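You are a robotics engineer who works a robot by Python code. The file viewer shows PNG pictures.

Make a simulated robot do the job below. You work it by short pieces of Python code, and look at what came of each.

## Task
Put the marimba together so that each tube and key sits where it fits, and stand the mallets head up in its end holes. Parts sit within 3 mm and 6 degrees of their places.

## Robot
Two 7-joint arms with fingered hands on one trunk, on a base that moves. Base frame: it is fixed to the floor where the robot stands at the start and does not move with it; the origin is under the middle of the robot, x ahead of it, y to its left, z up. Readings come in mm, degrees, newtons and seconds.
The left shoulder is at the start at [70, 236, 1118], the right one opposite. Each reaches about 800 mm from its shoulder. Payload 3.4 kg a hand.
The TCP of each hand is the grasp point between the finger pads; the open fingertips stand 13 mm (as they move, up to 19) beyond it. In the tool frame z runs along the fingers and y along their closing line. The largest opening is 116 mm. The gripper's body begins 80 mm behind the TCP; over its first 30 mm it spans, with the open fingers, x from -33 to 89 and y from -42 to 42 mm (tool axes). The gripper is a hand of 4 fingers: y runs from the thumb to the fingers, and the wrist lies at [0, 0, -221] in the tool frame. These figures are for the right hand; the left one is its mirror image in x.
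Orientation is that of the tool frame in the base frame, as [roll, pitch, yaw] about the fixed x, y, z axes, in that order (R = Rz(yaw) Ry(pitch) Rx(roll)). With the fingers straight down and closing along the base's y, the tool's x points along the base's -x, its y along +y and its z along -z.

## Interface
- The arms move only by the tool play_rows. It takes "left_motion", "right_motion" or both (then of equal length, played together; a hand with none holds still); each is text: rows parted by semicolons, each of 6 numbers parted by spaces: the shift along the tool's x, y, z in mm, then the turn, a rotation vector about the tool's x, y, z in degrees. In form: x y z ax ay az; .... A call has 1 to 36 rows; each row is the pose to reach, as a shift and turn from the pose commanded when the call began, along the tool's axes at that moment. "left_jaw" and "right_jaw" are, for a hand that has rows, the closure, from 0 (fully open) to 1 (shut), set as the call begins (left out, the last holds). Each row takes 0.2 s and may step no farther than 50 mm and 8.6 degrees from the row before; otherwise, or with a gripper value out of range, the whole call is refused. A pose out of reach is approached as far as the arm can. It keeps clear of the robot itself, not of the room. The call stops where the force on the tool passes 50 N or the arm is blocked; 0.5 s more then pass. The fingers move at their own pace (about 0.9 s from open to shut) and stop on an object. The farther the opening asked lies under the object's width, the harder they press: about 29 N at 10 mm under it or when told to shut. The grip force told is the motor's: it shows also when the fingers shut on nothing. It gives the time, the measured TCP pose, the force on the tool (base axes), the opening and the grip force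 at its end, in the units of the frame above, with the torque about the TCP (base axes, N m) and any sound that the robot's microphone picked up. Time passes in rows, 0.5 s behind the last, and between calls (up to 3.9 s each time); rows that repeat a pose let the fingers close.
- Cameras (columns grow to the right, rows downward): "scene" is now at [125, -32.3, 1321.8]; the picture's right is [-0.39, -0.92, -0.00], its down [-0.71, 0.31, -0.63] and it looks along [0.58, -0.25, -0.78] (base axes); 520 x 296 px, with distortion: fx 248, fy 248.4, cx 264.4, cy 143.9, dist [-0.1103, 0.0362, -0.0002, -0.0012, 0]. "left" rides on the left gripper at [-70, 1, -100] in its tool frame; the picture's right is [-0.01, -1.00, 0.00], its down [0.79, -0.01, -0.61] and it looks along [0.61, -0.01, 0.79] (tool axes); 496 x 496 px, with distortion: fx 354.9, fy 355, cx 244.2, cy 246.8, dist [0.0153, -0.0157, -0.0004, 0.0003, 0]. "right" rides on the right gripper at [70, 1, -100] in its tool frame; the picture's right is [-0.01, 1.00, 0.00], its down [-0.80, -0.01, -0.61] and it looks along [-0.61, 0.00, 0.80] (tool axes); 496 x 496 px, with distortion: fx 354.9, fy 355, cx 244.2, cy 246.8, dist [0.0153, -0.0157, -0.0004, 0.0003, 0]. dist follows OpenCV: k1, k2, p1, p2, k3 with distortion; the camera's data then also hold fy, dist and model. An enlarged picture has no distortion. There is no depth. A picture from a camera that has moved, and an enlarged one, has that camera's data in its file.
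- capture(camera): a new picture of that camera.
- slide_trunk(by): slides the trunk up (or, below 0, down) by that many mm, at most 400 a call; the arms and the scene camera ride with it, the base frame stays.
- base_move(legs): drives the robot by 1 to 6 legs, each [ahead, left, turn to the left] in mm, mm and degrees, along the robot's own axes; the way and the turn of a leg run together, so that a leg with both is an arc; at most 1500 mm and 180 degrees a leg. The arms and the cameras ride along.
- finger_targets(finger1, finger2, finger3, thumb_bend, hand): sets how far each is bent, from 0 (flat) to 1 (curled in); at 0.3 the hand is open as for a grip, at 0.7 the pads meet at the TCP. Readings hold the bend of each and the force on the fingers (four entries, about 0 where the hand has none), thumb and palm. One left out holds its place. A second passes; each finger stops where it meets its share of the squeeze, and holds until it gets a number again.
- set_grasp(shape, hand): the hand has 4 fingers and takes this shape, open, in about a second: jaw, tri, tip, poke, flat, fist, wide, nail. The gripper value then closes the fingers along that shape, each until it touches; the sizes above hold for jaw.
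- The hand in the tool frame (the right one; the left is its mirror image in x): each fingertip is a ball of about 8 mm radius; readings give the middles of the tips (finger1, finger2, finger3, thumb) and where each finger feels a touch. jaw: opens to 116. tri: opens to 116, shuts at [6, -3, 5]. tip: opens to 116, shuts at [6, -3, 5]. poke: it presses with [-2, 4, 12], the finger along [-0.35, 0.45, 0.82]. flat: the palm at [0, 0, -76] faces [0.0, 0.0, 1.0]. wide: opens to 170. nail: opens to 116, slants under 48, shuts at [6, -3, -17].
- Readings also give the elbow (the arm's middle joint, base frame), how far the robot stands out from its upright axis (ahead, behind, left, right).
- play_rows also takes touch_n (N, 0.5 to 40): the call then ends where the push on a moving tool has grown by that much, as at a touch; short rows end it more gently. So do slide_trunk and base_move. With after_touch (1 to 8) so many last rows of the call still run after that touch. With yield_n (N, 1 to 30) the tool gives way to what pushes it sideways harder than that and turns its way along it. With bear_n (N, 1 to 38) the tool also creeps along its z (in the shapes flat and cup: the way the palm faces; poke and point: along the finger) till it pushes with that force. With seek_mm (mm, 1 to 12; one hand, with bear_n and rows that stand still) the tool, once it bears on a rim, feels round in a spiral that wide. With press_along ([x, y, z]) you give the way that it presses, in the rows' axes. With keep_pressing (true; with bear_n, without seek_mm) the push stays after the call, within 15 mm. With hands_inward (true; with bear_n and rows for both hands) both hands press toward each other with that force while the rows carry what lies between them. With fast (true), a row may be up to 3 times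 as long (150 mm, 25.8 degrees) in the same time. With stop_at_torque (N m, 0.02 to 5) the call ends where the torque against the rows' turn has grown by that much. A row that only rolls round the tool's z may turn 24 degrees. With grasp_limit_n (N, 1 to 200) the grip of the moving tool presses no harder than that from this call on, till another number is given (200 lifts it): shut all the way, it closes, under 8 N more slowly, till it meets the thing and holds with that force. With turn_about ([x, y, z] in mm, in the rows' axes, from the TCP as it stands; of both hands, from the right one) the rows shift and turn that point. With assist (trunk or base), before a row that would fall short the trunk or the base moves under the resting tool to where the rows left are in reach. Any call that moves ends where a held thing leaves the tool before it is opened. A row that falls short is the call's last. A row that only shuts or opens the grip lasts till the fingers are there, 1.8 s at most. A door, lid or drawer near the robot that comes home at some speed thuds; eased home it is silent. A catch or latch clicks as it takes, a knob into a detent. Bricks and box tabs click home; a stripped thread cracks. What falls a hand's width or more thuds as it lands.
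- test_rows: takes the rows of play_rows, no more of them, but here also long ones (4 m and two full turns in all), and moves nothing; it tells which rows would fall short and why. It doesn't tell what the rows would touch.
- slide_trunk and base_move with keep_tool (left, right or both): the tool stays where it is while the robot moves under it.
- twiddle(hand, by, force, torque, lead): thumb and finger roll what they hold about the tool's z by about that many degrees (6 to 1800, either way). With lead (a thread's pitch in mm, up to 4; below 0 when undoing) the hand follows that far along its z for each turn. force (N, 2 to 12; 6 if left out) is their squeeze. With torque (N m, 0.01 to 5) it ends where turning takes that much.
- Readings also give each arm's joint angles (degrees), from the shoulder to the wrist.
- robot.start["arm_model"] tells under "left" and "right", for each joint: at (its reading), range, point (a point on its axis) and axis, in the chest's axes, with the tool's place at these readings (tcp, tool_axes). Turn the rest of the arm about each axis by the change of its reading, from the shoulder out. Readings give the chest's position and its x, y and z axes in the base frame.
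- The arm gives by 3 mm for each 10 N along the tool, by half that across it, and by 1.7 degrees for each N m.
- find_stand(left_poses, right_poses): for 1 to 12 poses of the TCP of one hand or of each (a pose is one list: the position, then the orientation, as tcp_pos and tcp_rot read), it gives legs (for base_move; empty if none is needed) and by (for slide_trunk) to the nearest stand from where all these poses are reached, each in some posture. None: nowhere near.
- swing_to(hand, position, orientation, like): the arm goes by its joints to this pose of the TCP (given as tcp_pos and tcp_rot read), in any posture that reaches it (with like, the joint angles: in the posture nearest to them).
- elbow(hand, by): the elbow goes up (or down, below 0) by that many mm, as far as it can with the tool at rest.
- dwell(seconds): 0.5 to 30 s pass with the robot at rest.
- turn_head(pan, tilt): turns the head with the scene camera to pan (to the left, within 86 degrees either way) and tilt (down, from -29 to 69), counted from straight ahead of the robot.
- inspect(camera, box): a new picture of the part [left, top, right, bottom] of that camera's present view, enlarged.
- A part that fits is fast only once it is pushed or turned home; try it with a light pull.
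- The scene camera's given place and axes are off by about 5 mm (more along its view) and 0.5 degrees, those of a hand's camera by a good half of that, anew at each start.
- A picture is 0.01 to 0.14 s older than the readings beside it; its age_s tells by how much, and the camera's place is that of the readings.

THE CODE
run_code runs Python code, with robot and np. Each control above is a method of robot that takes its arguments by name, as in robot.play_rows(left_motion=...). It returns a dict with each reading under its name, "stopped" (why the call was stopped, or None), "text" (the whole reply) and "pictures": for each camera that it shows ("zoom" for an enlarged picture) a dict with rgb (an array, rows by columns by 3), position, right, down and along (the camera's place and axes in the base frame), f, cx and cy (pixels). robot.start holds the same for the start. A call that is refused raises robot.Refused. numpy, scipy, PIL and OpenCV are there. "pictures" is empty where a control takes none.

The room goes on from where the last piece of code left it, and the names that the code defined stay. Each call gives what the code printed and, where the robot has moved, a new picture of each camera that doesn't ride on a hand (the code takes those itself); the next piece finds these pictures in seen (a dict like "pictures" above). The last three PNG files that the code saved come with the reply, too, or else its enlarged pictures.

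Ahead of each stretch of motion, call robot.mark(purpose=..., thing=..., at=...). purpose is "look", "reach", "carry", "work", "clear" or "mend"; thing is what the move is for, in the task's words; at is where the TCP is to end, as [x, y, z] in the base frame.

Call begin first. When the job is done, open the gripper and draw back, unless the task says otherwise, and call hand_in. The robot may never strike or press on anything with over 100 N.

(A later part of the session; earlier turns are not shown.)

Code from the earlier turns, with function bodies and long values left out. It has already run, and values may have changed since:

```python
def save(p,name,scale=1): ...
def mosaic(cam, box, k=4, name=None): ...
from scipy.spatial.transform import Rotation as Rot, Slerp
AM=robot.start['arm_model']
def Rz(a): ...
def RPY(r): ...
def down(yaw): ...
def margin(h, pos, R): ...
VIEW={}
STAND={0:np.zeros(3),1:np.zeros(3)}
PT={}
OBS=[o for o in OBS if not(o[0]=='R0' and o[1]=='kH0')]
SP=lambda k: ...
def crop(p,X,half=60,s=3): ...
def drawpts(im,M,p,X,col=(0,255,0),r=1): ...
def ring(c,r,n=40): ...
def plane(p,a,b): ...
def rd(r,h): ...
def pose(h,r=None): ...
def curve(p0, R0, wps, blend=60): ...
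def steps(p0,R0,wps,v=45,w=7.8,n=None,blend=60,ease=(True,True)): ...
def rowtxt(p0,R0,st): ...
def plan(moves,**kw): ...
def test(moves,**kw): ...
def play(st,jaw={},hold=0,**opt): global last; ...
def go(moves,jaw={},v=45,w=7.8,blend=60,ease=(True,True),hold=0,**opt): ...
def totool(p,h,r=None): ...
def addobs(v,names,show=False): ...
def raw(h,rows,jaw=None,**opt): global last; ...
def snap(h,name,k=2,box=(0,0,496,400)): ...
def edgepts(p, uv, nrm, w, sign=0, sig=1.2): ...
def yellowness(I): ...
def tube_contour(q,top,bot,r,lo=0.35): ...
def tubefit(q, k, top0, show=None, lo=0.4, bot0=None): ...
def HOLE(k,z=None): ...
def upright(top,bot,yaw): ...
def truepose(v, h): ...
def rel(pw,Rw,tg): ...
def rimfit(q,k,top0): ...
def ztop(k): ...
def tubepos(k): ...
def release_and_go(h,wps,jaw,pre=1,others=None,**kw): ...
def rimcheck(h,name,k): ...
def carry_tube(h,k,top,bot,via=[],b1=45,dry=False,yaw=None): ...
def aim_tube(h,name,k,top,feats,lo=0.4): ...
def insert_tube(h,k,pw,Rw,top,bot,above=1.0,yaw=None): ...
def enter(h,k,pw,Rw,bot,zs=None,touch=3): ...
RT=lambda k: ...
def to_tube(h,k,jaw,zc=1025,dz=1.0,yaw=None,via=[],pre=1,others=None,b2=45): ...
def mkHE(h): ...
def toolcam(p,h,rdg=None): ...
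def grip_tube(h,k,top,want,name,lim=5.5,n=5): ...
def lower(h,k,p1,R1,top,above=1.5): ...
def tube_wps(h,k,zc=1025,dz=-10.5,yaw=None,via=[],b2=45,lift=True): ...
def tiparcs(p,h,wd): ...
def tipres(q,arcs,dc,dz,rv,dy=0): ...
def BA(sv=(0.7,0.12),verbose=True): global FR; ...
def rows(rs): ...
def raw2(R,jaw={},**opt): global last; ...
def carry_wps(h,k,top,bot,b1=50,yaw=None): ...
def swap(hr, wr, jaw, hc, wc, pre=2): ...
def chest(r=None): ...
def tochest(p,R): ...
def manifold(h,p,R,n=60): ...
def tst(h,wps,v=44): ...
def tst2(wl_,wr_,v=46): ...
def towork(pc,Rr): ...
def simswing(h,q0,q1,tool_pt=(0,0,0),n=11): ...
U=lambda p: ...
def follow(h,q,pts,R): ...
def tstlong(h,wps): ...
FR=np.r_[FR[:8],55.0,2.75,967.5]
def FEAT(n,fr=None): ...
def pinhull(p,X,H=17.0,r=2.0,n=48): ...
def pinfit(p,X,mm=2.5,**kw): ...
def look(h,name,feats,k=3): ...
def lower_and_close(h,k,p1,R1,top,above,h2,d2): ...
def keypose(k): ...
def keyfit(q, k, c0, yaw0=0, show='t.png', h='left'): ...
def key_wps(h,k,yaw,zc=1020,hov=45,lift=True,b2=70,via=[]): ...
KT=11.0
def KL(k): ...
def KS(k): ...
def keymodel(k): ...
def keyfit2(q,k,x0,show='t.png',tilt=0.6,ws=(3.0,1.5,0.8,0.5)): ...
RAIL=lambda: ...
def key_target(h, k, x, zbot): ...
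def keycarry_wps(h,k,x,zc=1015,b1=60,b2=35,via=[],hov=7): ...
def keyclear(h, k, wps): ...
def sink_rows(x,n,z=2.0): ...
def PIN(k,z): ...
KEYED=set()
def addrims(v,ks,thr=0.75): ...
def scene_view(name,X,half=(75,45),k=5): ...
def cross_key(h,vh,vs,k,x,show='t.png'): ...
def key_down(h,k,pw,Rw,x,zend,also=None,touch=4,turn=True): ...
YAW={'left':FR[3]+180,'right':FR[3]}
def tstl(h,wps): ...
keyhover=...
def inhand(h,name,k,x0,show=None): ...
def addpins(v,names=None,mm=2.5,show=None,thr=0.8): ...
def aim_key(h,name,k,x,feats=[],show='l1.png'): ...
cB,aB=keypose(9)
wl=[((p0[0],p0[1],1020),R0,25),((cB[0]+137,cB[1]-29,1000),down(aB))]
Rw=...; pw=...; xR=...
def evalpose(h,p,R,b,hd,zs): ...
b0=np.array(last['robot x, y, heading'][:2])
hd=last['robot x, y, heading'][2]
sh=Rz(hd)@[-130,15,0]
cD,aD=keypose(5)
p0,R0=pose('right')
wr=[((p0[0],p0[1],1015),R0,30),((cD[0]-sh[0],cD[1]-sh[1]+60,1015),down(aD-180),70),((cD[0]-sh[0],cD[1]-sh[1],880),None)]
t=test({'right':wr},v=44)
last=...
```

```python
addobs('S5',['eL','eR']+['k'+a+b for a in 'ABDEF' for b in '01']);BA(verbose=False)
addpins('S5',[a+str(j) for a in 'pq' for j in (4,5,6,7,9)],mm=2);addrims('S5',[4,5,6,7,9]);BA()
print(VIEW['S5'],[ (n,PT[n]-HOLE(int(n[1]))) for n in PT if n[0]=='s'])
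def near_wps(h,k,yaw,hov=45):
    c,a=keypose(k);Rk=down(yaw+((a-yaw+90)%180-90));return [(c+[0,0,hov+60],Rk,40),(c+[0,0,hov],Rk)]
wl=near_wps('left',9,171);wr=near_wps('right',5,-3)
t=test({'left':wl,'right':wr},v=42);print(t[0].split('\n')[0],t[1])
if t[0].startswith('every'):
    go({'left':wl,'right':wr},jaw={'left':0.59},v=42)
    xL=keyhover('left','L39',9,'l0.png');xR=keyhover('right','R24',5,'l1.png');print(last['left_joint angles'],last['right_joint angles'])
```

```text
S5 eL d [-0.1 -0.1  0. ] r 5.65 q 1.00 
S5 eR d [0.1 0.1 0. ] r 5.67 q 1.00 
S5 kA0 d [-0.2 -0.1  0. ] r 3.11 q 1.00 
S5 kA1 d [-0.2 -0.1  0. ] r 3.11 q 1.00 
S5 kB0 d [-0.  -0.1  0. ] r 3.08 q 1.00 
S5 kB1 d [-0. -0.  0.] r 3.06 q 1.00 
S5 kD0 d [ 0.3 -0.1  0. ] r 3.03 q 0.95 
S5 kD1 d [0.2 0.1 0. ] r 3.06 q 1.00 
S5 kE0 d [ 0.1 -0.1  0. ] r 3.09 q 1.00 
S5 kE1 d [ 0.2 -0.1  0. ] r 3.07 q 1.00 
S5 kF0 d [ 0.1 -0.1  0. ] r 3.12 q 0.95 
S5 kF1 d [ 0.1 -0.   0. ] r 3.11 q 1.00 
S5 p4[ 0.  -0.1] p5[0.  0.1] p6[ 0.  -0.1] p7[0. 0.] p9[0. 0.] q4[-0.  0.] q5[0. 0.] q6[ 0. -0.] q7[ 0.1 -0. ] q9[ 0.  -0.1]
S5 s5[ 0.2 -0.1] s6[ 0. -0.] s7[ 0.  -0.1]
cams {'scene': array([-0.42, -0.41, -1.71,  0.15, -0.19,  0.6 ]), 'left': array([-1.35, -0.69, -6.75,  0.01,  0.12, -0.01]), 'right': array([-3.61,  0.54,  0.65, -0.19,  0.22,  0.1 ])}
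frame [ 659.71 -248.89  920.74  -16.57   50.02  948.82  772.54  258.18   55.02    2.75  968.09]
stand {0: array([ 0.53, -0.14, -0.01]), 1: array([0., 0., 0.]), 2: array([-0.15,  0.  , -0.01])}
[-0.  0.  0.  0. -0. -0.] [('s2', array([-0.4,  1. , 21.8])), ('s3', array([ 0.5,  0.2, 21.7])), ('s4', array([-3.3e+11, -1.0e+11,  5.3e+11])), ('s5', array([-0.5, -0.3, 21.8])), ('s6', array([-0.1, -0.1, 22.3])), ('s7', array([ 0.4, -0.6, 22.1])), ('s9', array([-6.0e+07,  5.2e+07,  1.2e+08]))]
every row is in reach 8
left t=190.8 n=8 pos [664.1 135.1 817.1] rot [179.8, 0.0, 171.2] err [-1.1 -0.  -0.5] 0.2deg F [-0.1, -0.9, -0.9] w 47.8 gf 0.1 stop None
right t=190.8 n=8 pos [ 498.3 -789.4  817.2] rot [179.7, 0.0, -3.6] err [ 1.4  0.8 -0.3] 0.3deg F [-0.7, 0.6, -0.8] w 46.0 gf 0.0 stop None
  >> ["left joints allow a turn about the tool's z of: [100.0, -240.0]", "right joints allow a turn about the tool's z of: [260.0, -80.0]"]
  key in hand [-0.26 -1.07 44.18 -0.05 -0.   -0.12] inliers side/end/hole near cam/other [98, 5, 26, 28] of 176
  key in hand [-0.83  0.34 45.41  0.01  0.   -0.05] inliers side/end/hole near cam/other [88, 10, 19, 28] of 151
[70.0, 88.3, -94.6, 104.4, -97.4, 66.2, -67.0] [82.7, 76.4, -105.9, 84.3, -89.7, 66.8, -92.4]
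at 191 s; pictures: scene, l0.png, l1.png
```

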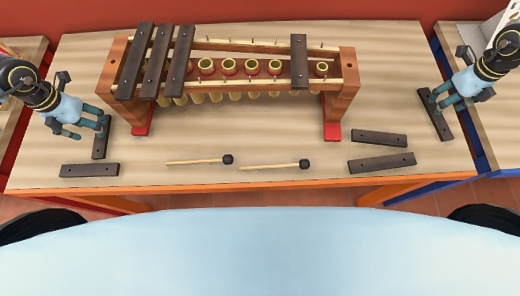

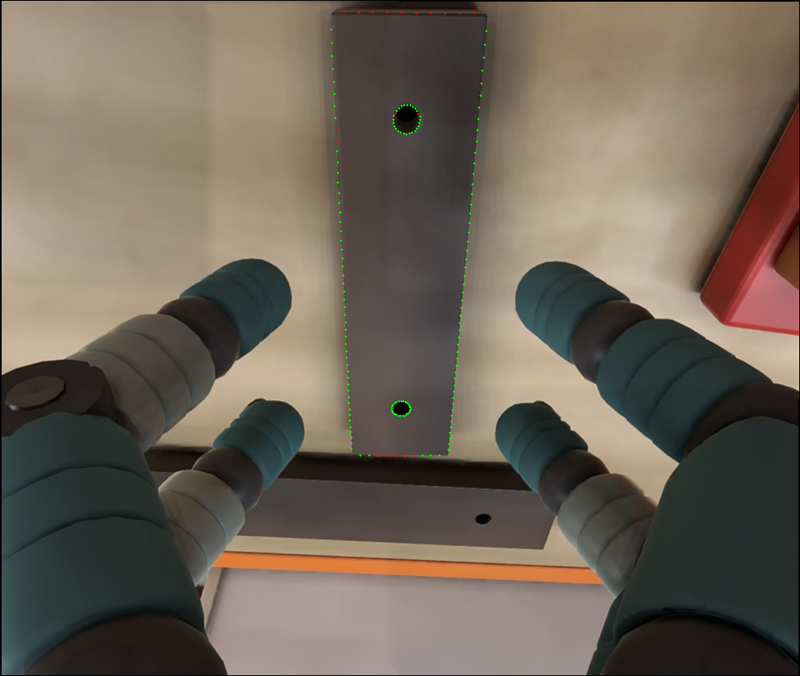

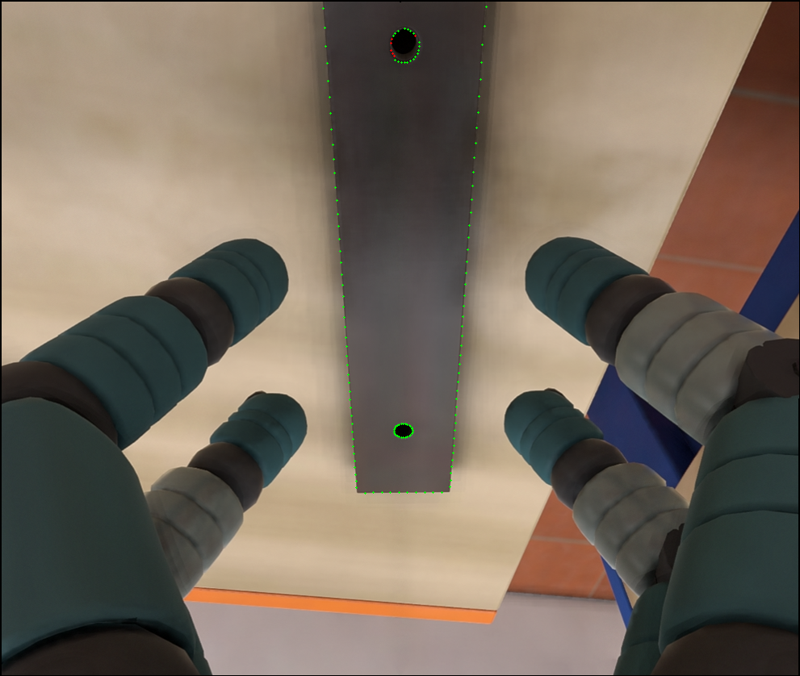

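```python
for n in ('s4','s9'): PT[n]=HOLE(int(n[1]))+[0,0,22]
OBS[:]=[o for o in OBS if o[1] not in ('s4','s9')]
addrims('S4',[4]);addrims('S5',[4,9]);addrims('R22s',[9]);addrims('R17s',[4])
for n in ('s4','s9'):
    if sum(o[1]==n for o in OBS)<2: OBS[:]=[o for o in OBS if o[1]!=n];PT.pop(n)
_addrims=addrims
def addrims(v,ks,thr=0.75): return _addrims(v,[k for k in ks if f's{k}' in PT],thr)
BA(verbose=False);print([(n,PT[n]-HOLE(int(n[1]))) for n in PT if n[0]=='s'])
raw2({'left':sink_rows(xL,5,2.2),'right':sink_rows(xR,5,2.2)})
xL=inhand('left','L40',9,[0,0,2,0,0,0]);xR=inhand('right','R25',5,[0,0,2,0,0,0])
if max(abs(xL[2]-1.5),abs(xR[2]-1.5))<2.5 and max(abs(xL[1]),abs(xR[1]))<3:
    raw2({'left':[[0,xL[1],xL[2]-1.5]]*4,'right':[[0,xR[1],xR[2]-1.5]]*4},{'left':1,'right':1},grasp_limit_n=12)
    xL=inhand('left','L41',9,np.r_[xL[0],0,1.3,0,0,0],'l0.png');xR=inhand('right','R26',5,np.r_[xR[0],0,1.3,0,0,0],'l1.png')
    wl=keycarry_wps('left',9,np.r_[xL[:3],0,xL[4:]],b1=40);print(keyclear('left',9,wl),test({'left':wl+[(HOLE(9,968),None)]}))
    wr=keycarry_wps('right',5,np.r_[xR[:3],0,xR[4:]]);print(keyclear('right',5,wr),test({'right':wr+[(HOLE(5,963),None)]}))
```

```text
S4 s4[-0.5  0. ]
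S5 s4[-0.4  0. ] s9[-1.  -0.7]
R22s s9[-1.  -0.7]
R17s s4[-0.5  0. ]
[('s2', array([-0.4,  1. , 21.8])), ('s3', array([ 0.5,  0.2, 21.7])), ('s4', array([-0.7, -0. , 22.3])), ('s5', array([-0.5, -0.3, 21.8])), ('s6', array([-0.1, -0.1, 22.3])), ('s7', array([ 0.4, -0.6, 22.1])), ('s9', array([-1.1, -0.7, 22.1]))]
left t=192.3 pos [665.1, 135.9, 776.7] rot [179.8, 0.0, 171.2] F [0.6, -0.8, -0.2] w 47.8 gf 0.1 ff [0.0, 0.0, 0.1, 0.0, 0.1, 0.1] stop None 
   tips [[-19.0, 31.0, 3.5], [19.4, 32.2, 4.1], [18.8, -32.1, 4.5], [-19.3, -30.9, 3.9]] None
right t=192.3 pos [495.9, -789.0, 774.2] rot [179.7, 0.0, -3.6] F [-0.2, 0.5, 0.1] w 46.0 gf 0.1 ff [0.1, 0.1, 0.0, 0.0, 0.0, 0.0] stop None 
   tips [[19.4, 31.4, 3.9], [-19.1, 30.7, 5.0], [-18.6, -31.1, 4.2], [18.5, -31.0, 5.2]] None
  key in hand [ 1.62  0.09  3.65  0.09  0.39 -0.15] inliers side/end/hole near cam/other [79, 20, 24, 28] of 176
  key in hand [ 0.88  0.64  1.53  0.05 -0.11 -0.07] inliers side/end/hole near cam/other [71, 10, 21, 28] of 153
left t=193.7 pos [666.1, 134.6, 773.6] rot [179.8, 0.0, 171.2] F [-0.1, -0.1, -0.2] w 31.9 gf 11.5 ff [10.2, 9.8, 10.0, 0.0, 9.9, 0.0] stop None 
   tips [[-19.1, 21.6, 4.3], [19.4, 22.5, 4.0], [19.4, -22.8, 4.4], [-19.3, -22.3, 4.4]] [[-19.7, 16.0, 4.5], [18.9, 15.7, 4.4], [18.9, -17.3, 4.4], [-19.9, -17.4, 4.0]]
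right t=193.7 pos [495.8, -789.3, 774.3] rot [179.7, 0.0, -3.6] F [0.9, -0.2, 0.6] w 29.1 gf 12.1 ff [11.4, 11.2, 10.3, 0.0, 12.3, 0.0] stop None 
   tips [[19.1, 22.8, 3.8], [-19.1, 22.4, 5.4], [-18.9, -21.7, 3.9], [19.1, -21.4, 2.8]] [[19.2, 18.4, 4.3], [-17.6, 16.8, 4.7], [-19.1, -16.7, 4.4], [18.4, -15.9, 4.2]]
  key in hand [ 1.5  -0.7   1.25 -0.    0.34  0.38] inliers side/end/hole near cam/other [68, 20, 19, 28] of 156
  key in hand [ 1.02  0.95  1.55  0.11 -0.08  0.85] inliers side/end/hole near cam/other [57, 10, 20, 28] of 138
(np.float64(975.0), 750) ('every row is in reach\nleft fingertips at the last pose, as now bent (base frame): [[628.0, -424.0, 966.0], [591.0, -413.0, 966.0], [579.0, -457.0, 966.0], [615.0, -467.0, 966.0]]', 21)
(np.float64(975.6), 782) ('every row is in reach\nright fingertips at the last pose, as now bent (base frame): [[672.0, -278.0, 962.0], [635.0, -268.0, 961.0], [647.0, -224.0, 962.0], [684.0, -236.0, 963.0]]', 21)
at 194 s; pictures: scene, l0.png, l1.png
```

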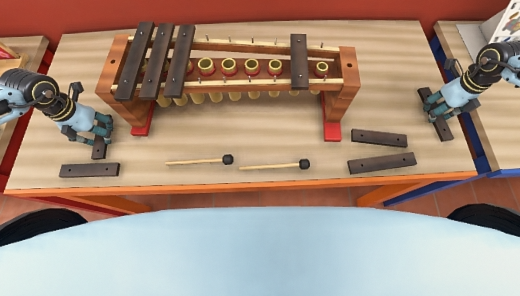

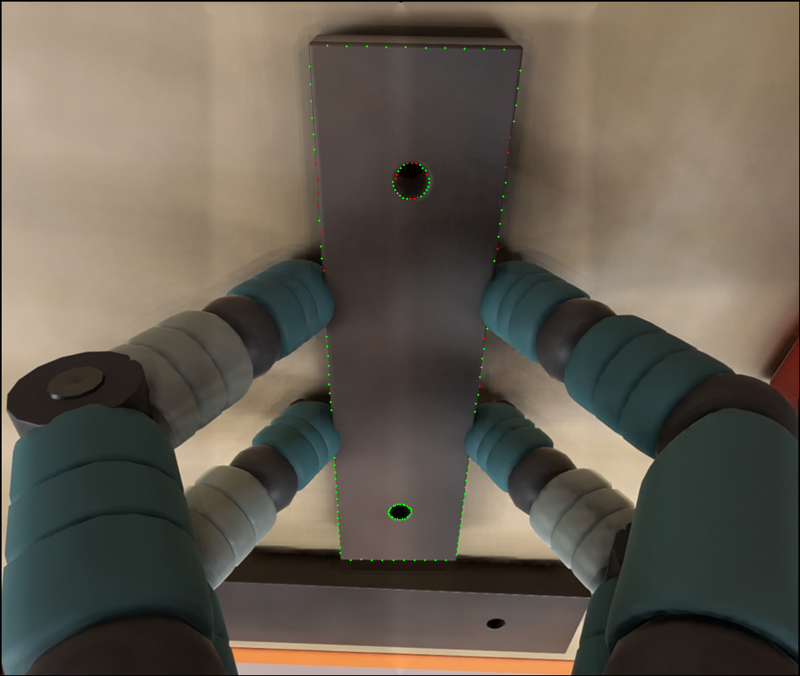

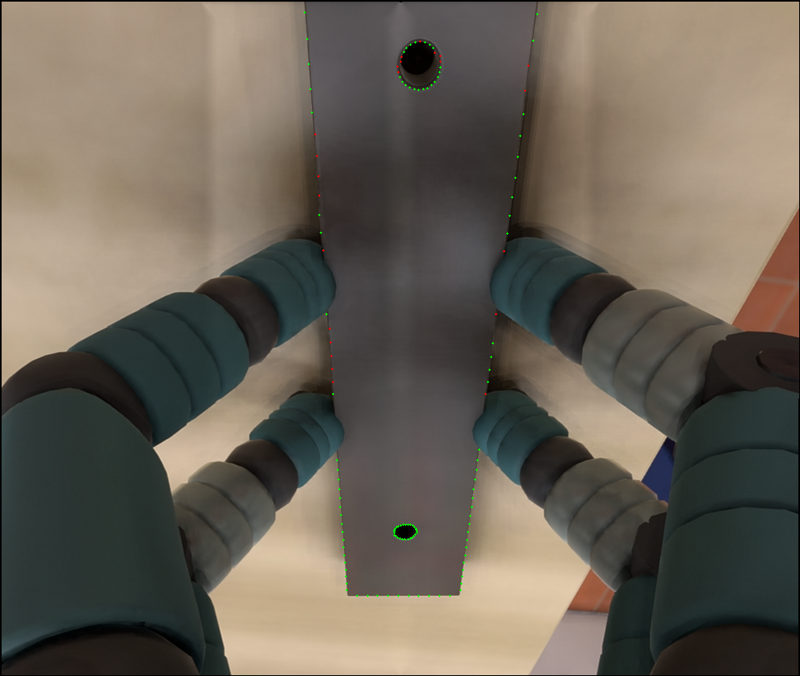

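```python
p0,R0=pose('left');tgt,Rt=key_target('left',9,np.r_[xL[:3],0,xL[4:]],FR[10]+7)
wl=[((p0[0]+10,p0[1],860),R0,50),((715,115,1018),R0,45),((tgt[0],tgt[1],1015),Rt,35),(tgt,Rt)]
print(keyclear('left',9,wl));t=test({'left':wl+[(HOLE(9,968),None)]},v=44);print(t[0].split('\n')[0])
if t[0].startswith('every'):
    robot.mark(purpose='carry',thing='key 9',at=HOLE(9,968).round().tolist())
    go({'left':wl},v=44);print(last['left_joint angles'])
    pw,Rw,xL=aim_key('left','L42',9,xL,['eR'])
```

```text
(np.float64(975.0), 750)
every row is in reach
left t=199.2 n=21 pos [ 604.9 -438.6  989.8] rot [179.9, 0.4, 163.9] err [0.6 1.8 2.4] 0.2deg F [0.4, 0.4, -1.5] w 31.6 gf 11.8 stop None
  >> ["left joints allow a turn about the tool's z of: [150.0, -190.0]"]
[93.1, -9.5, -87.3, 62.3, -88.9, 92.9, -20.3]
L42 eR d [-0.1  1.1  0. ] r 5.74 q 0.65 skip
L42 p8[-0.6  0.3]
L42 s7[-0.2  0.9]
  key in hand [ 1.09 -0.8   1.4  -0.03  0.68  0.31] inliers side/end/hole near cam/other [70, 19, 13, 28] of 155
L42s p6[0.3 0. ] p7[0.3 0. ] q6[ 0.2 -0.1] q7[ 0.3 -0. ]
L42s s6[-0.1 -0.2] s7[-0.2 -0.3]
L42 s7[-0.  0.]
  scene sees m0 [ 2.2 -1.4  0. ] r 3.06 q 1.00
  scene sees m1 [ 1.4 -1.2  0. ] r 3.10 q 1.00
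  holes underside - pin tips [1.9 1.4 8.8] [1.9 1.5 9.2] view fix [ 0.  -0.3  0.  -0.  -0.   0. ] triangulated [array([ 2.3,  1.4, 10.2]), array([2.6, 1.3, 9.9])]
at 199 s; pictures: scene, l1.png, t.png, t2.png
```

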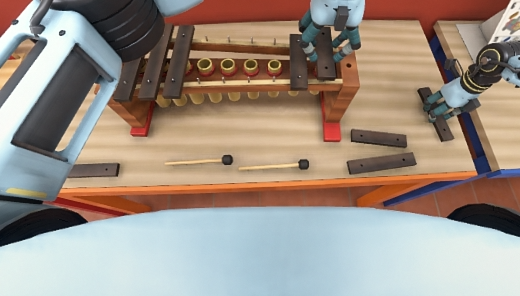

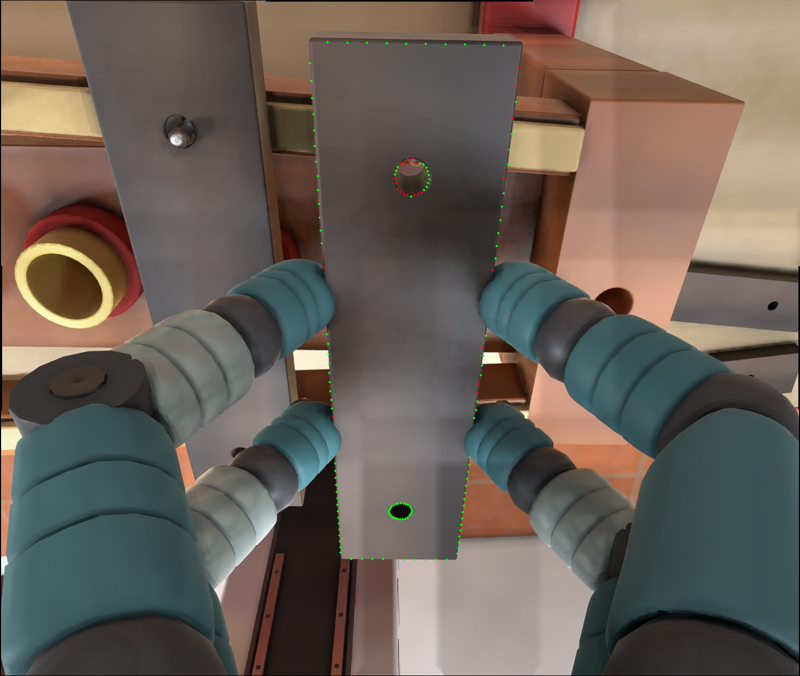

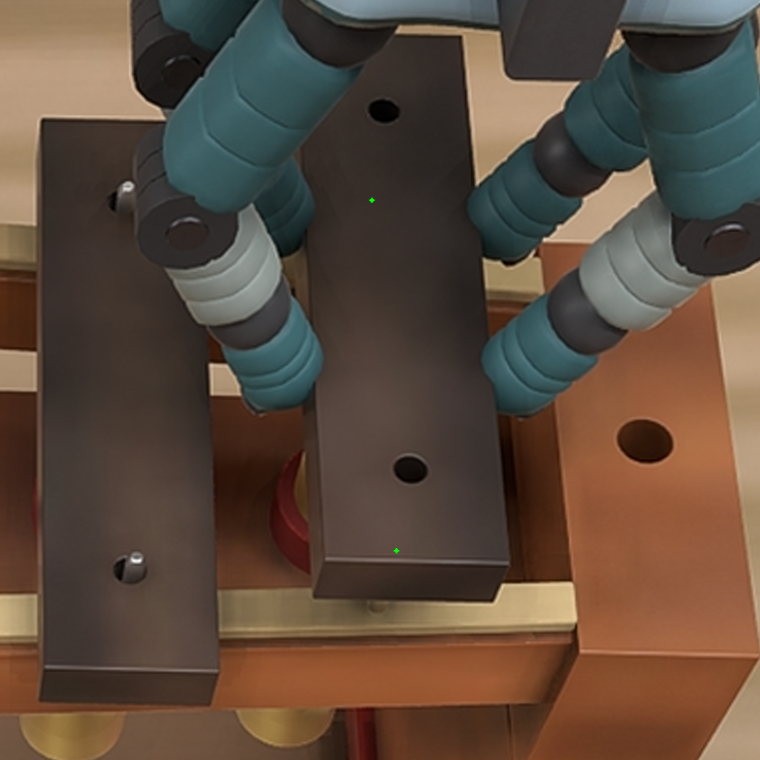

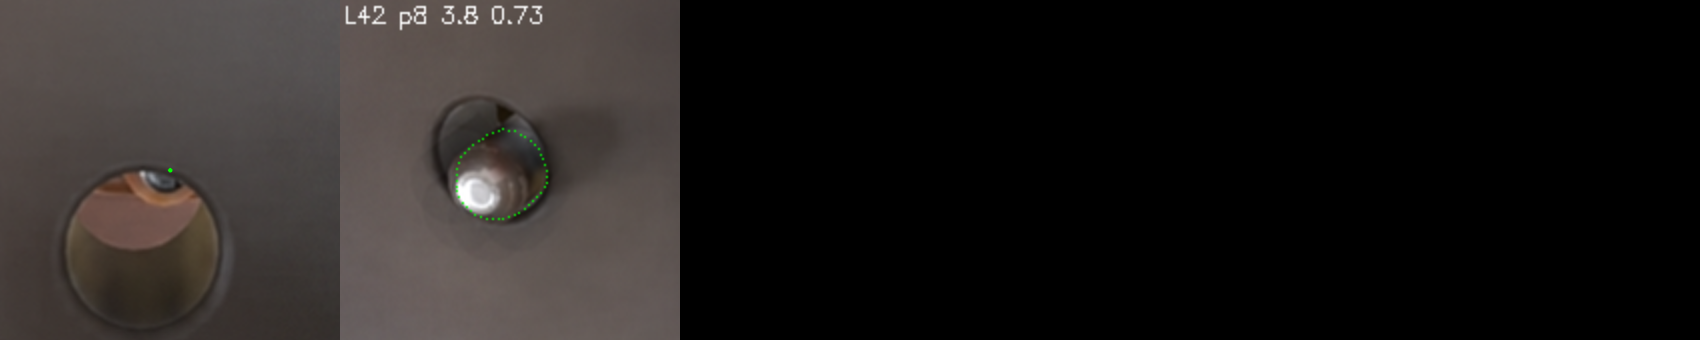

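```python
key_down('left',9,pw+[0.3,0,0.6],Rw,xL,RAIL()+4.5)
x=inhand('left','L43',9,np.r_[xL[:3],0,0,0],'l1.png')
cA,aA=keypose(6)
for y in (78,258):
    wl=key_wps('left',6,y,via=[((690,60,1020),None,60)])
    p0,R0=pose('left');Rk=wl[-1][1];wl[1]=(wl[1][0],Slerp([0,1],Rot.from_matrix([R0,Rk]))(0.75).as_matrix(),60)
    back=[((cA[0]+20,cA[1],830),None),((700,130,900),None),((715,110,1018),down(YAW['left'])),(HOLE(6,1015),None),(HOLE(6,968),None)]
    print(y,tstl('left',wl+[(cA,None)]+back))
```

```text
dyaw 0.03 first row [ 1.7 -2.   5.6  0.   0.   0. ]
left t=201.0 pos [602.8, -440.1, 967.3] rot [179.9, 0.4, 163.9] F [-0.4, 0.7, 0.3] w 31.6 gf 12.2 ff [10.2, 10.2, 9.9, 0.1, 9.9, 0.0] stop None 
   tips [[-19.1, 21.6, 4.3], [19.4, 22.5, 4.0], [19.4, -22.8, 4.4], [-19.3, -22.3, 4.4]] [[-19.8, 16.1, 4.1], [18.9, 16.1, 4.4], [18.4, -17.5, 4.6], [-18.4, -19.1, 3.4]]
  key in hand [ 1.03 -0.76  1.36 -0.03  0.61  0.34] inliers side/end/hole near cam/other [74, 20, 21, 22] of 155
78 every row is in reach
258 every row is in reach
at 201 s; pictures: scene, l1.png
```

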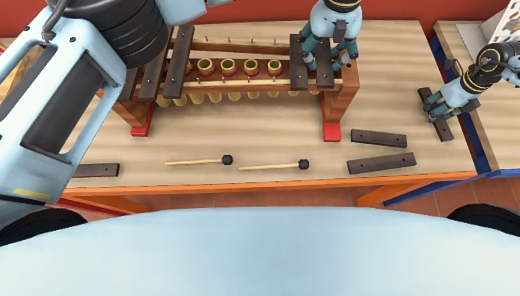

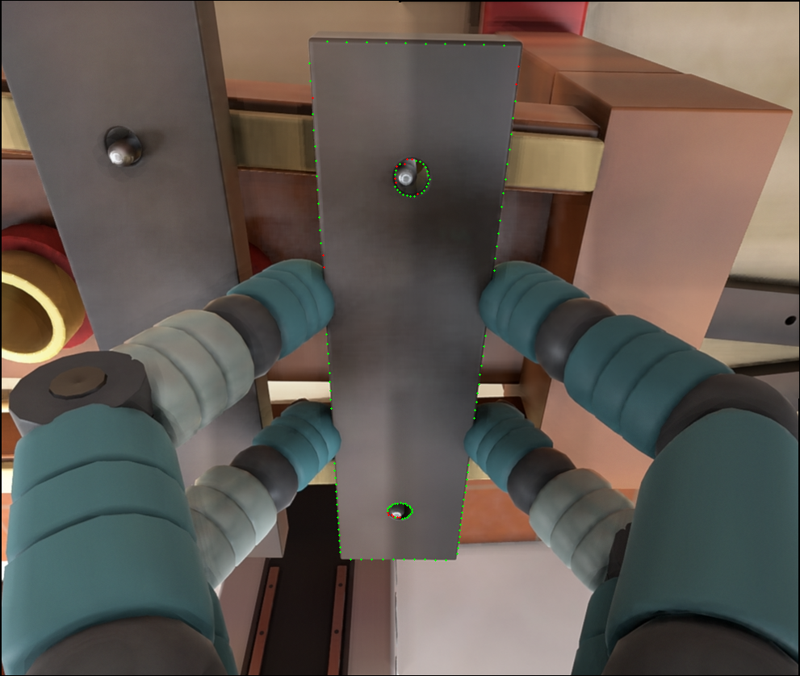

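```python
KEYED.add(9)
wl=key_wps('left',6,258);wr=keycarry_wps('right',5,np.r_[xR[:3],0,xR[4:]])
robot.mark(purpose='carry',thing='key 5',at=HOLE(5,963).round().tolist())
if swap('left',wl,0.68,'right',wr):
    print(last['left_joint angles'],last['right_joint angles'])
    xL=keyhover('left','L44',6,None)
    pw,Rw,xR=aim_key('right','R27',5,xR)
```

```text
n 24 least distance 389 every row is in reach
left t=207.0 n=24 pos [574.9 166.6 813.4] rot [179.9, -0.3, -102.3] err [ 0.7 -2.2 -4.2] 0.3deg F [-0.6, 0.6, -0.5] w 36.9 gf 0.0 stop None
right t=207.0 n=24 pos [ 660.  -250.2  990. ] rot [-179.6, 0.0, -15.5] err [ 1.  -2.5  2.4] 0.5deg F [0.3, -0.4, 0.0] w 28.4 gf 12.2 stop None
  >> ["left joints allow a turn about the tool's z of: [190.0, -150.0]", "right joints allow a turn about the tool's z of: [190.0, -150.0]"]
[77.5, 107.1, -106.8, 120.4, -101.9, 63.3, 17.2] [99.4, -0.6, -95.0, 70.9, -79.5, 87.9, -17.6]
  key in hand [-2.39  0.28 38.03  0.07 -2.01  0.17] inliers side/end/hole near cam/other [71, 10, 13, 22] of 154
R27 p4[-1.3 -1. ]
R27 s6[0.8 0.8] s7[0.5 0.4]
  key in hand [ 1.35  0.64  1.6  -0.06 -0.58  0.63] inliers side/end/hole near cam/other [68, 10, 15, 28] of 139
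R27s p7[0.5 0.1] q4[0.4 0. ] q6[0.5 0. ] q7[0.5 0. ]
R27s s4[-0.2 -0.4] s6[-0.2 -0.5] s7[-0.3 -0.5]
R27 s6[-0.1 -0. ] s7[-0. -0.]
  scene sees m0 [ 1.6 -0.   0. ] r 3.01 q 1.00
  scene sees m1 [ 0.7 -0.   0. ] r 3.07 q 1.00
  holes underside - pin tips [ 0.8 -2.   7.9] [ 0.6 -2.7  9. ] view fix [-0.5 -0.5 -0.5 -0.   0.   0.1] triangulated [array([ 1. , -2. ,  9.1]), array([ 1.1, -2.8,  9.4])]
at 207 s; pictures: scene, l1.png, t.png, t2.png
```

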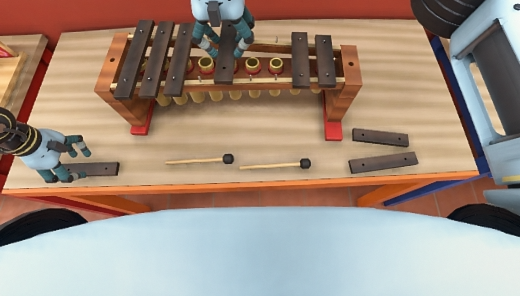

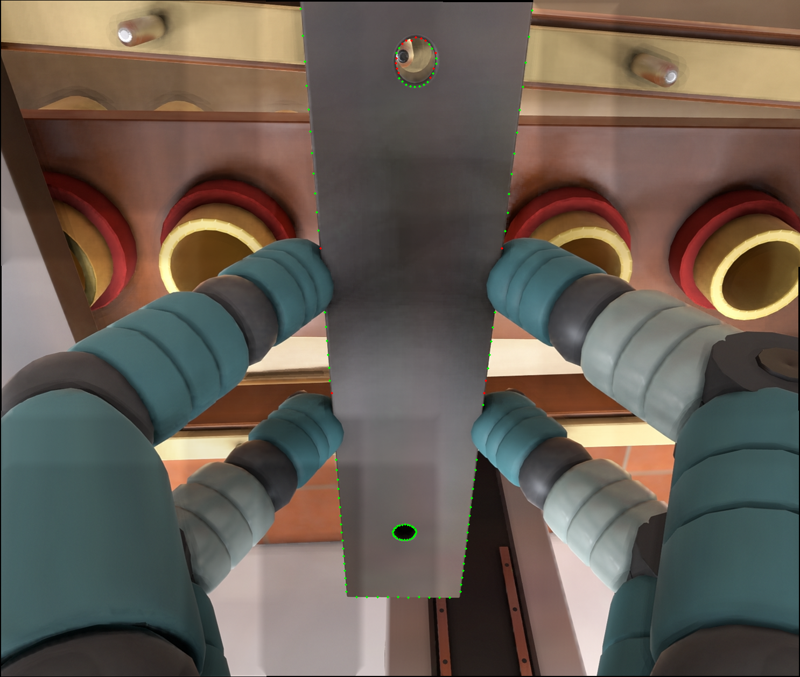

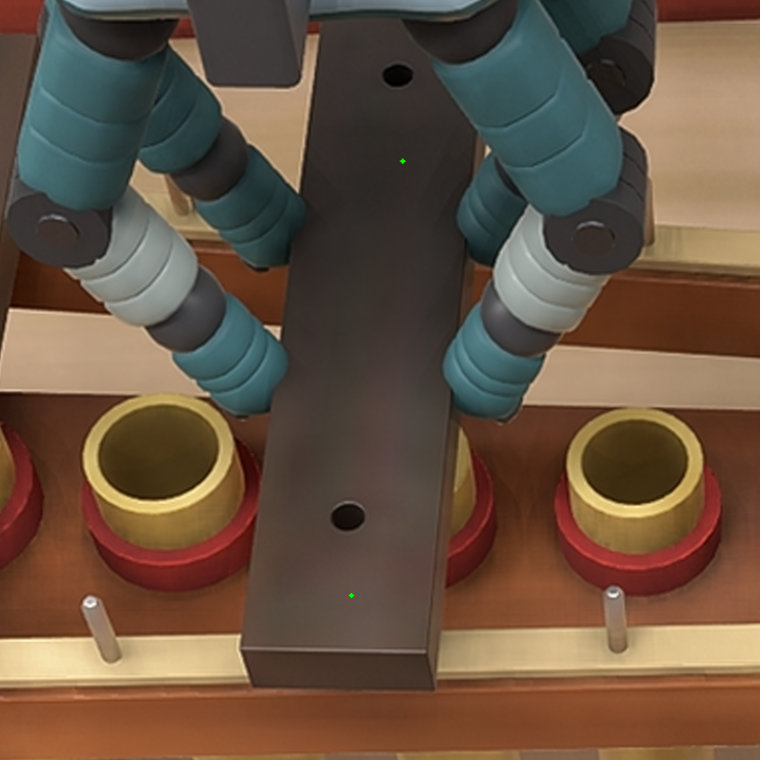

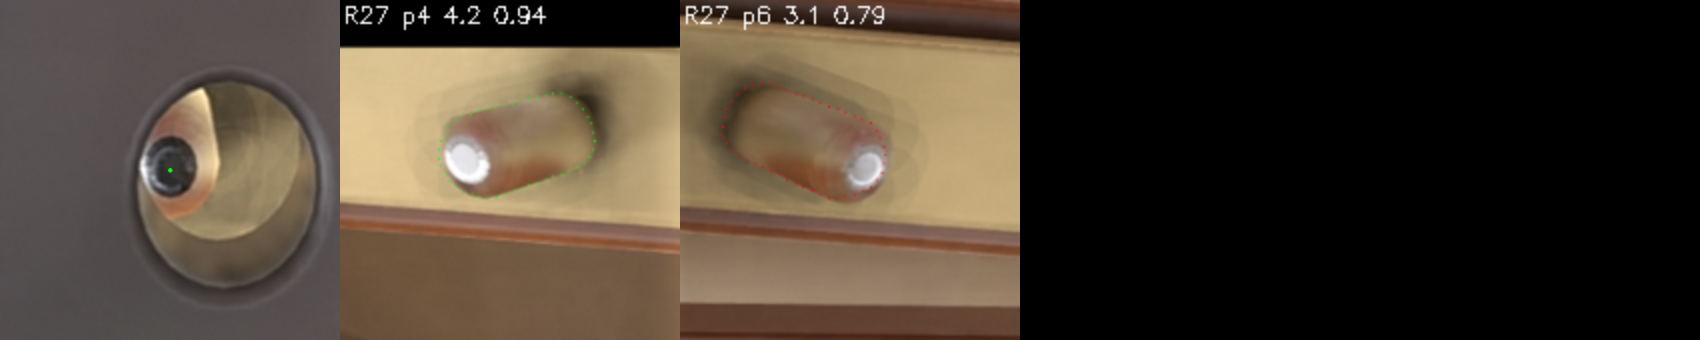

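```python
def keyhover(h,name,k,show,new=True):
    if new: snap(h,name,2,(0,0,496,420))
    pw,Rw,q=truepose(name,h);c,a=keypose(k)
    Rk=Rw.T@Rz(a)@np.diag([1,-1,-1])
    if Rk[0,0]<0: Rk=Rk@Rz(180)
    return keyfit2(q,k,np.r_[Rw.T@(c-pw),Rot.from_matrix(Rk).as_euler('xyz',degrees=True)],show,tilt=0.03,ws=(3,1.5,0.8,0.5))
xL=keyhover('left','L44',6,'l0.png',False)
def key_down(h,k,pw,Rw,x,zend,also=None,sink=None,touch=4,turn=True):
    Rk=Rw@RPY(x[3:]);yaw=np.degrees(np.arctan2(Rk[1,0],Rk[0,0]));dy=(YAW[h]-yaw+180)%360-180
    Rt=Rz(dy if turn and abs(dy)>0.15 else 0)@Rw;off=Rt@x[:3]+Rt@RPY(x[3:])@[0,0,KT]
    z0=(pw+Rw@x[:3])[2]-KT;tip=FR[10]
    zs=[z for z in (tip+4,tip+2) if z<z0-1]
    if len(zs)<2: zs=[z0-0.5]+zs
    zs+=list(np.linspace(tip-0.5,zend,max(2,int(np.ceil((tip-0.5-zend)/4.5))+1)))
    rs=rel(pw,Rw,[(HOLE(k,z)-off,Rt) for z in zs]);print('  dyaw %.2f'%dy,'first row',rs[0])
    R={h:rs};jw={}
    if also: R[also[0]]=[also[1]]*len(rs);jw={also[0]:1}
    if sink:
        y=sink[1];d=np.array([y[0],y[1],y[2]-3.5,0,0,y[5]]);R[sink[0]]=[d*f for f in np.linspace(0,1,len(rs)+1)[1:]];jw={sink[0]:0.59}
    return raw2(R,jw,touch_n=touch,grasp_limit_n=12)
if abs(xL[2]-40.9)<2:
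    key_down('right',5,pw+[0.3,0,0.6],Rw,xR,RAIL()-1.0,sink=('left',xL))
    x=inhand('right','R28',5,np.r_[xR[:3],0,0,xR[5]],'l1.png');xL=keyhover('left','L45',6,'l0.png')
```

```text
key in hand [-4.51  0.18 36.72  0.11 -1.36  0.08] inliers side/end/hole near cam/other [81, 10, 8, 15] of 136
at 207 s; pictures: l0.png
```

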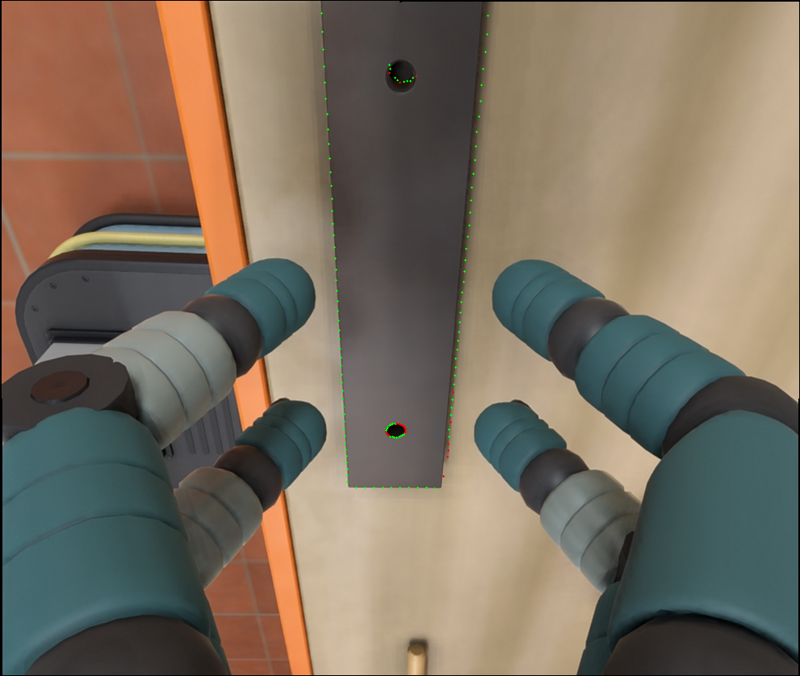

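```python
def keyhover(h,name,k,show,new=True):
    if new: snap(h,name,2,(0,0,496,420))
    pw,Rw,q=truepose(name,h);c,a=keypose(k)
    Rk=Rw.T@Rz(a)@np.diag([1,-1,-1])
    if Rk[0,0]<0: Rk=Rk@Rz(180)
    x0=np.r_[Rw.T@(c-pw),Rot.from_matrix(Rk).as_euler('xyz',degrees=True)];print('  expected',x0)
    c2,y2,_=keyfit(q,k,x0[:3],x0[5],None)
    if np.linalg.norm(c2-x0[:3])<3.5: x0[:3]=c2;x0[5]=y2
    return keyfit2(q,k,x0,show,tilt=0.1,ws=(0.8,0.6,0.5))
xL=keyhover('left','L44',6,'l0.png',False)
if abs(xL[2]-40.9)<2:
    key_down('right',5,pw+[0.3,0,0.6],Rw,xR,RAIL()-1.0,sink=('left',xL))
    x=inhand('right','R28',5,np.r_[xR[:3],0,0,xR[5]],'l1.png');xL=keyhover('left','L45',6,'l0.png')
```

```text
expected [-2.1  0.9 40.4  0.1 -0.4 -0.1]
  key in hand: middle [-1.5  0.7 41.2] turn -0.01 r 3.30 3.14 q 0.92 0.97
  key in hand [-0.35  0.79 42.58  0.09 -0.04 -0.05] inliers side/end/hole near cam/other [90, 10, 15, 28] of 149
  dyaw -0.38 first row [-1.5 -2.   5.1  0.   0.   0.4]
right t=209.1 pos [658.8, -246.4, 964.7] rot [-179.9, 0.0, -16.1] F [-0.5, -3.3, -0.1] w 28.3 gf 11.7 ff [11.8, 12.5, 10.7, 0.0, 11.0, 0.0] stop None 
   tips [[19.1, 22.8, 3.8], [-19.2, 22.7, 4.1], [-18.9, -21.7, 3.9], [19.0, -21.8, 4.8]] [[18.8, 17.8, 4.3], [-18.8, 16.8, 4.4], [-19.5, -17.1, 3.6], [18.4, -16.4, 4.5]]
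left t=209.1 pos [573.4, 167.6, 776.3] rot [-180.0, -0.3, -102.3] F [0.3, 0.4, 0.3] w 47.2 gf 0.0 ff [0.0, 0.0, 0.1, 0.1, 0.1, 0.1] stop None 
   tips [[-18.8, 31.9, 4.8], [19.5, 32.0, 3.4], [19.5, -32.2, 3.7], [-19.0, -31.4, 5.1]] None
  key in hand [ 1.38  0.76  1.61  0.03 -0.69  0.53] inliers side/end/hole near cam/other [68, 10, 21, 23] of 138
  expected [-2.   1.   2.5  0.1 -0.3 -0. ]
  key in hand: middle [-1.4 -0.5  3.7] turn -0.01 r 3.31 3.17 q 0.90 0.90
  key in hand [-1.3  -0.54  3.63  0.07 -0.34 -0.03] inliers side/end/hole near cam/other [93, 10, 14, 28] of 159
at 209 s; pictures: scene, l1.png, l0.png
```

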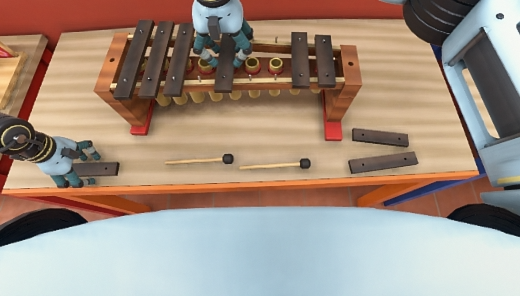

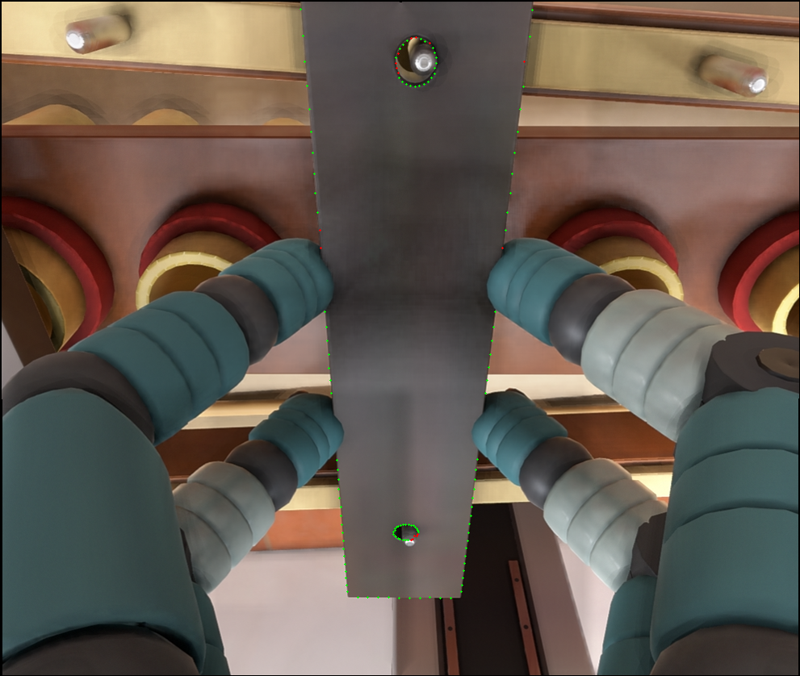

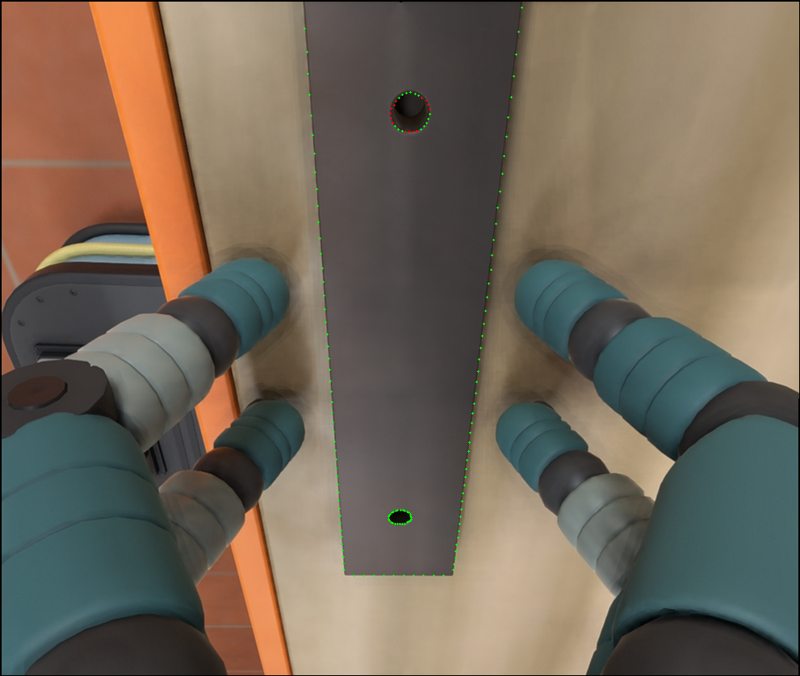

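```python
KEYED.add(5)
robot.mark(purpose='reach',thing='key 6',at=keypose(6)[0].round().tolist())
raw2({'left':[[0,xL[1],xL[2]-1.5]]*5,'right':[[0,0,z] for z in (0,0,-10,-28,-40)]},{'left':1,'right':0.62},grasp_limit_n=12)
xL=inhand('left','L46',6,np.r_[xL[0],0,1.4,0,0,0],'l0.png')
p0,R0=pose('left');tgt,Rt=key_target('left',6,np.r_[xL[:3],0,xL[4:]],FR[10]+7)
sl_=Slerp([0,1],Rot.from_matrix([R0,Rt]))
wl=[((p0[0]+5,p0[1],830),R0,30),((690,150,900),sl_(0.4).as_matrix(),50),((715,120,1018),sl_(0.7).as_matrix(),40),((tgt[0],tgt[1],1015),Rt,35),(tgt,Rt)]
wr=key_wps('right',7,248,zc=1015,lift=False,b2=60)
print(keyclear('left',6,wl),tst2(wl+[(HOLE(6,968),None)],wr))
```

```text
left t=210.7 pos [572.9, 167.2, 773.5] rot [179.8, -0.3, -102.3] F [-1.8, 0.1, 1.6] w 30.9 gf 12.4 ff [12.8, 10.6, 10.1, 0.0, 11.6, 0.1] stop None 
   tips [[-19.3, 22.7, 3.8], [18.2, 22.4, 4.2], [18.1, -21.7, 4.3], [-18.8, -21.0, 3.8]] [[-19.0, 19.0, 5.2], [18.6, 16.9, 4.7], [18.9, -16.7, 3.7], [-19.1, -16.3, 4.4]]
right t=210.7 pos [660.5, -244.4, 1003.7] rot [-179.9, 0.0, -16.1] F [0.0, -0.4, -0.7] w 44.1 gf 0.1 ff [0.0, 0.1, 0.0, 0.0, 0.0, 0.0] stop None 
   tips [[18.4, 29.8, 5.6], [-19.4, 31.9, 5.4], [-19.7, -28.8, 3.7], [18.6, -30.8, 5.5]] None
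  key in hand [-1.2   0.63  1.37  0.04  0.08 -0.7 ] inliers side/end/hole near cam/other [63, 9, 13, 26] of 139
(np.float64(975.4), 774) ('every row is in reach', 24)
at 211 s; pictures: scene, l0.png
```

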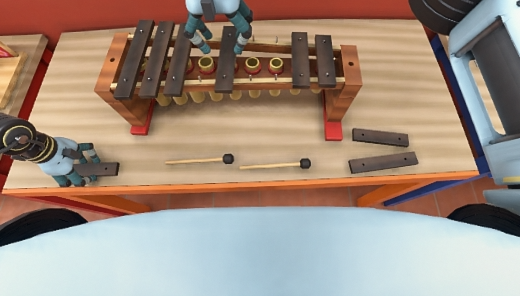

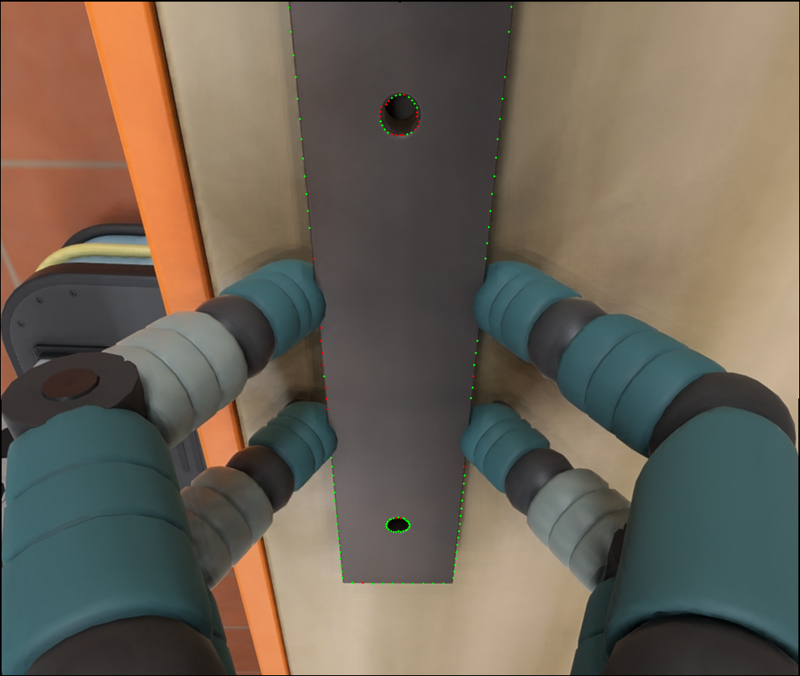

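```python
robot.mark(purpose='carry',thing='key 6',at=HOLE(6,968).round().tolist())
if swap('right',wr,0.62,'left',wl,pre=0):
    print(last['left_joint angles'],last['right_joint angles'])
    xR=keyhover('right','R29',7,None)
    pw,Rw,xL=aim_key('left','L47',6,xL)
```

```text
n 22 least distance 386 every row is in reach
right t=216.5 n=22 pos [ 465.5 -595.7  816.2] rot [180.0, 0.3, -111.5] err [-2.  -0.9 -1.4] 0.3deg F [-1.0, 0.0, -0.6] w 44.1 gf 0.0 stop None
left t=216.5 n=22 pos [ 644.3 -295.5  988.7] rot [179.9, 0.4, 162.5] err [0.2 1.5 1.2] 0.4deg F [0.2, -0.1, -0.2] w 30.9 gf 11.9 stop None
  >> ["left joints allow a turn about the tool's z of: [150.0, -190.0]", "right joints allow a turn about the tool's z of: [110.0, -230.0]"]
[93.7, 20.8, -88.1, 92.0, -86.9, 93.0, -22.0] [88.6, 77.4, -115.0, 122.8, -105.2, 67.9, 55.9]
  expected [-1.9 -1.2 43.6  0.1  0.3 -0. ]
  key in hand: middle [-1.7 -1.  44.4] turn -0.09 r 3.29 3.13 q 0.98 1.00
  key in hand [-2.79 -0.96 45.64  0.1   0.13 -0.06] inliers side/end/hole near cam/other [93, 10, 12, 28] of 151
L47 p5[0.1 0.1] p7[0.4 0.4]
L47 s4[-0.2  0.4] s7[-0.6  0.1]
  key in hand [-1.54  0.43  0.94  0.12 -0.33 -0.75] inliers side/end/hole near cam/other [72, 10, 21, 28] of 144
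L47s p4[0.2 0.2] q4[0.3 0.1] q7[0.3 0. ]
L47s s4[-0.3 -0.2] s7[-0.2 -0.4]
L47 s4[0. 0.] s7[ 0. -0.]
  scene sees m0 [ 1.4 -0.4  0. ] r 3.04 q 1.00
  scene sees m1 [ 0.9 -0.2  0. ] r 3.09 q 1.00
  holes underside - pin tips [ 0.5 -0.2  7.2] [ 0.5 -0.2  5.9] view fix [ 0.1  0.1 -0.5 -0.  -0.   0.1] triangulated [array([ 0.6, -0.3,  8.3]), array([ 0.9, -0.3,  6.3])]
at 217 s; pictures: scene, l1.png, t.png, t2.png
```

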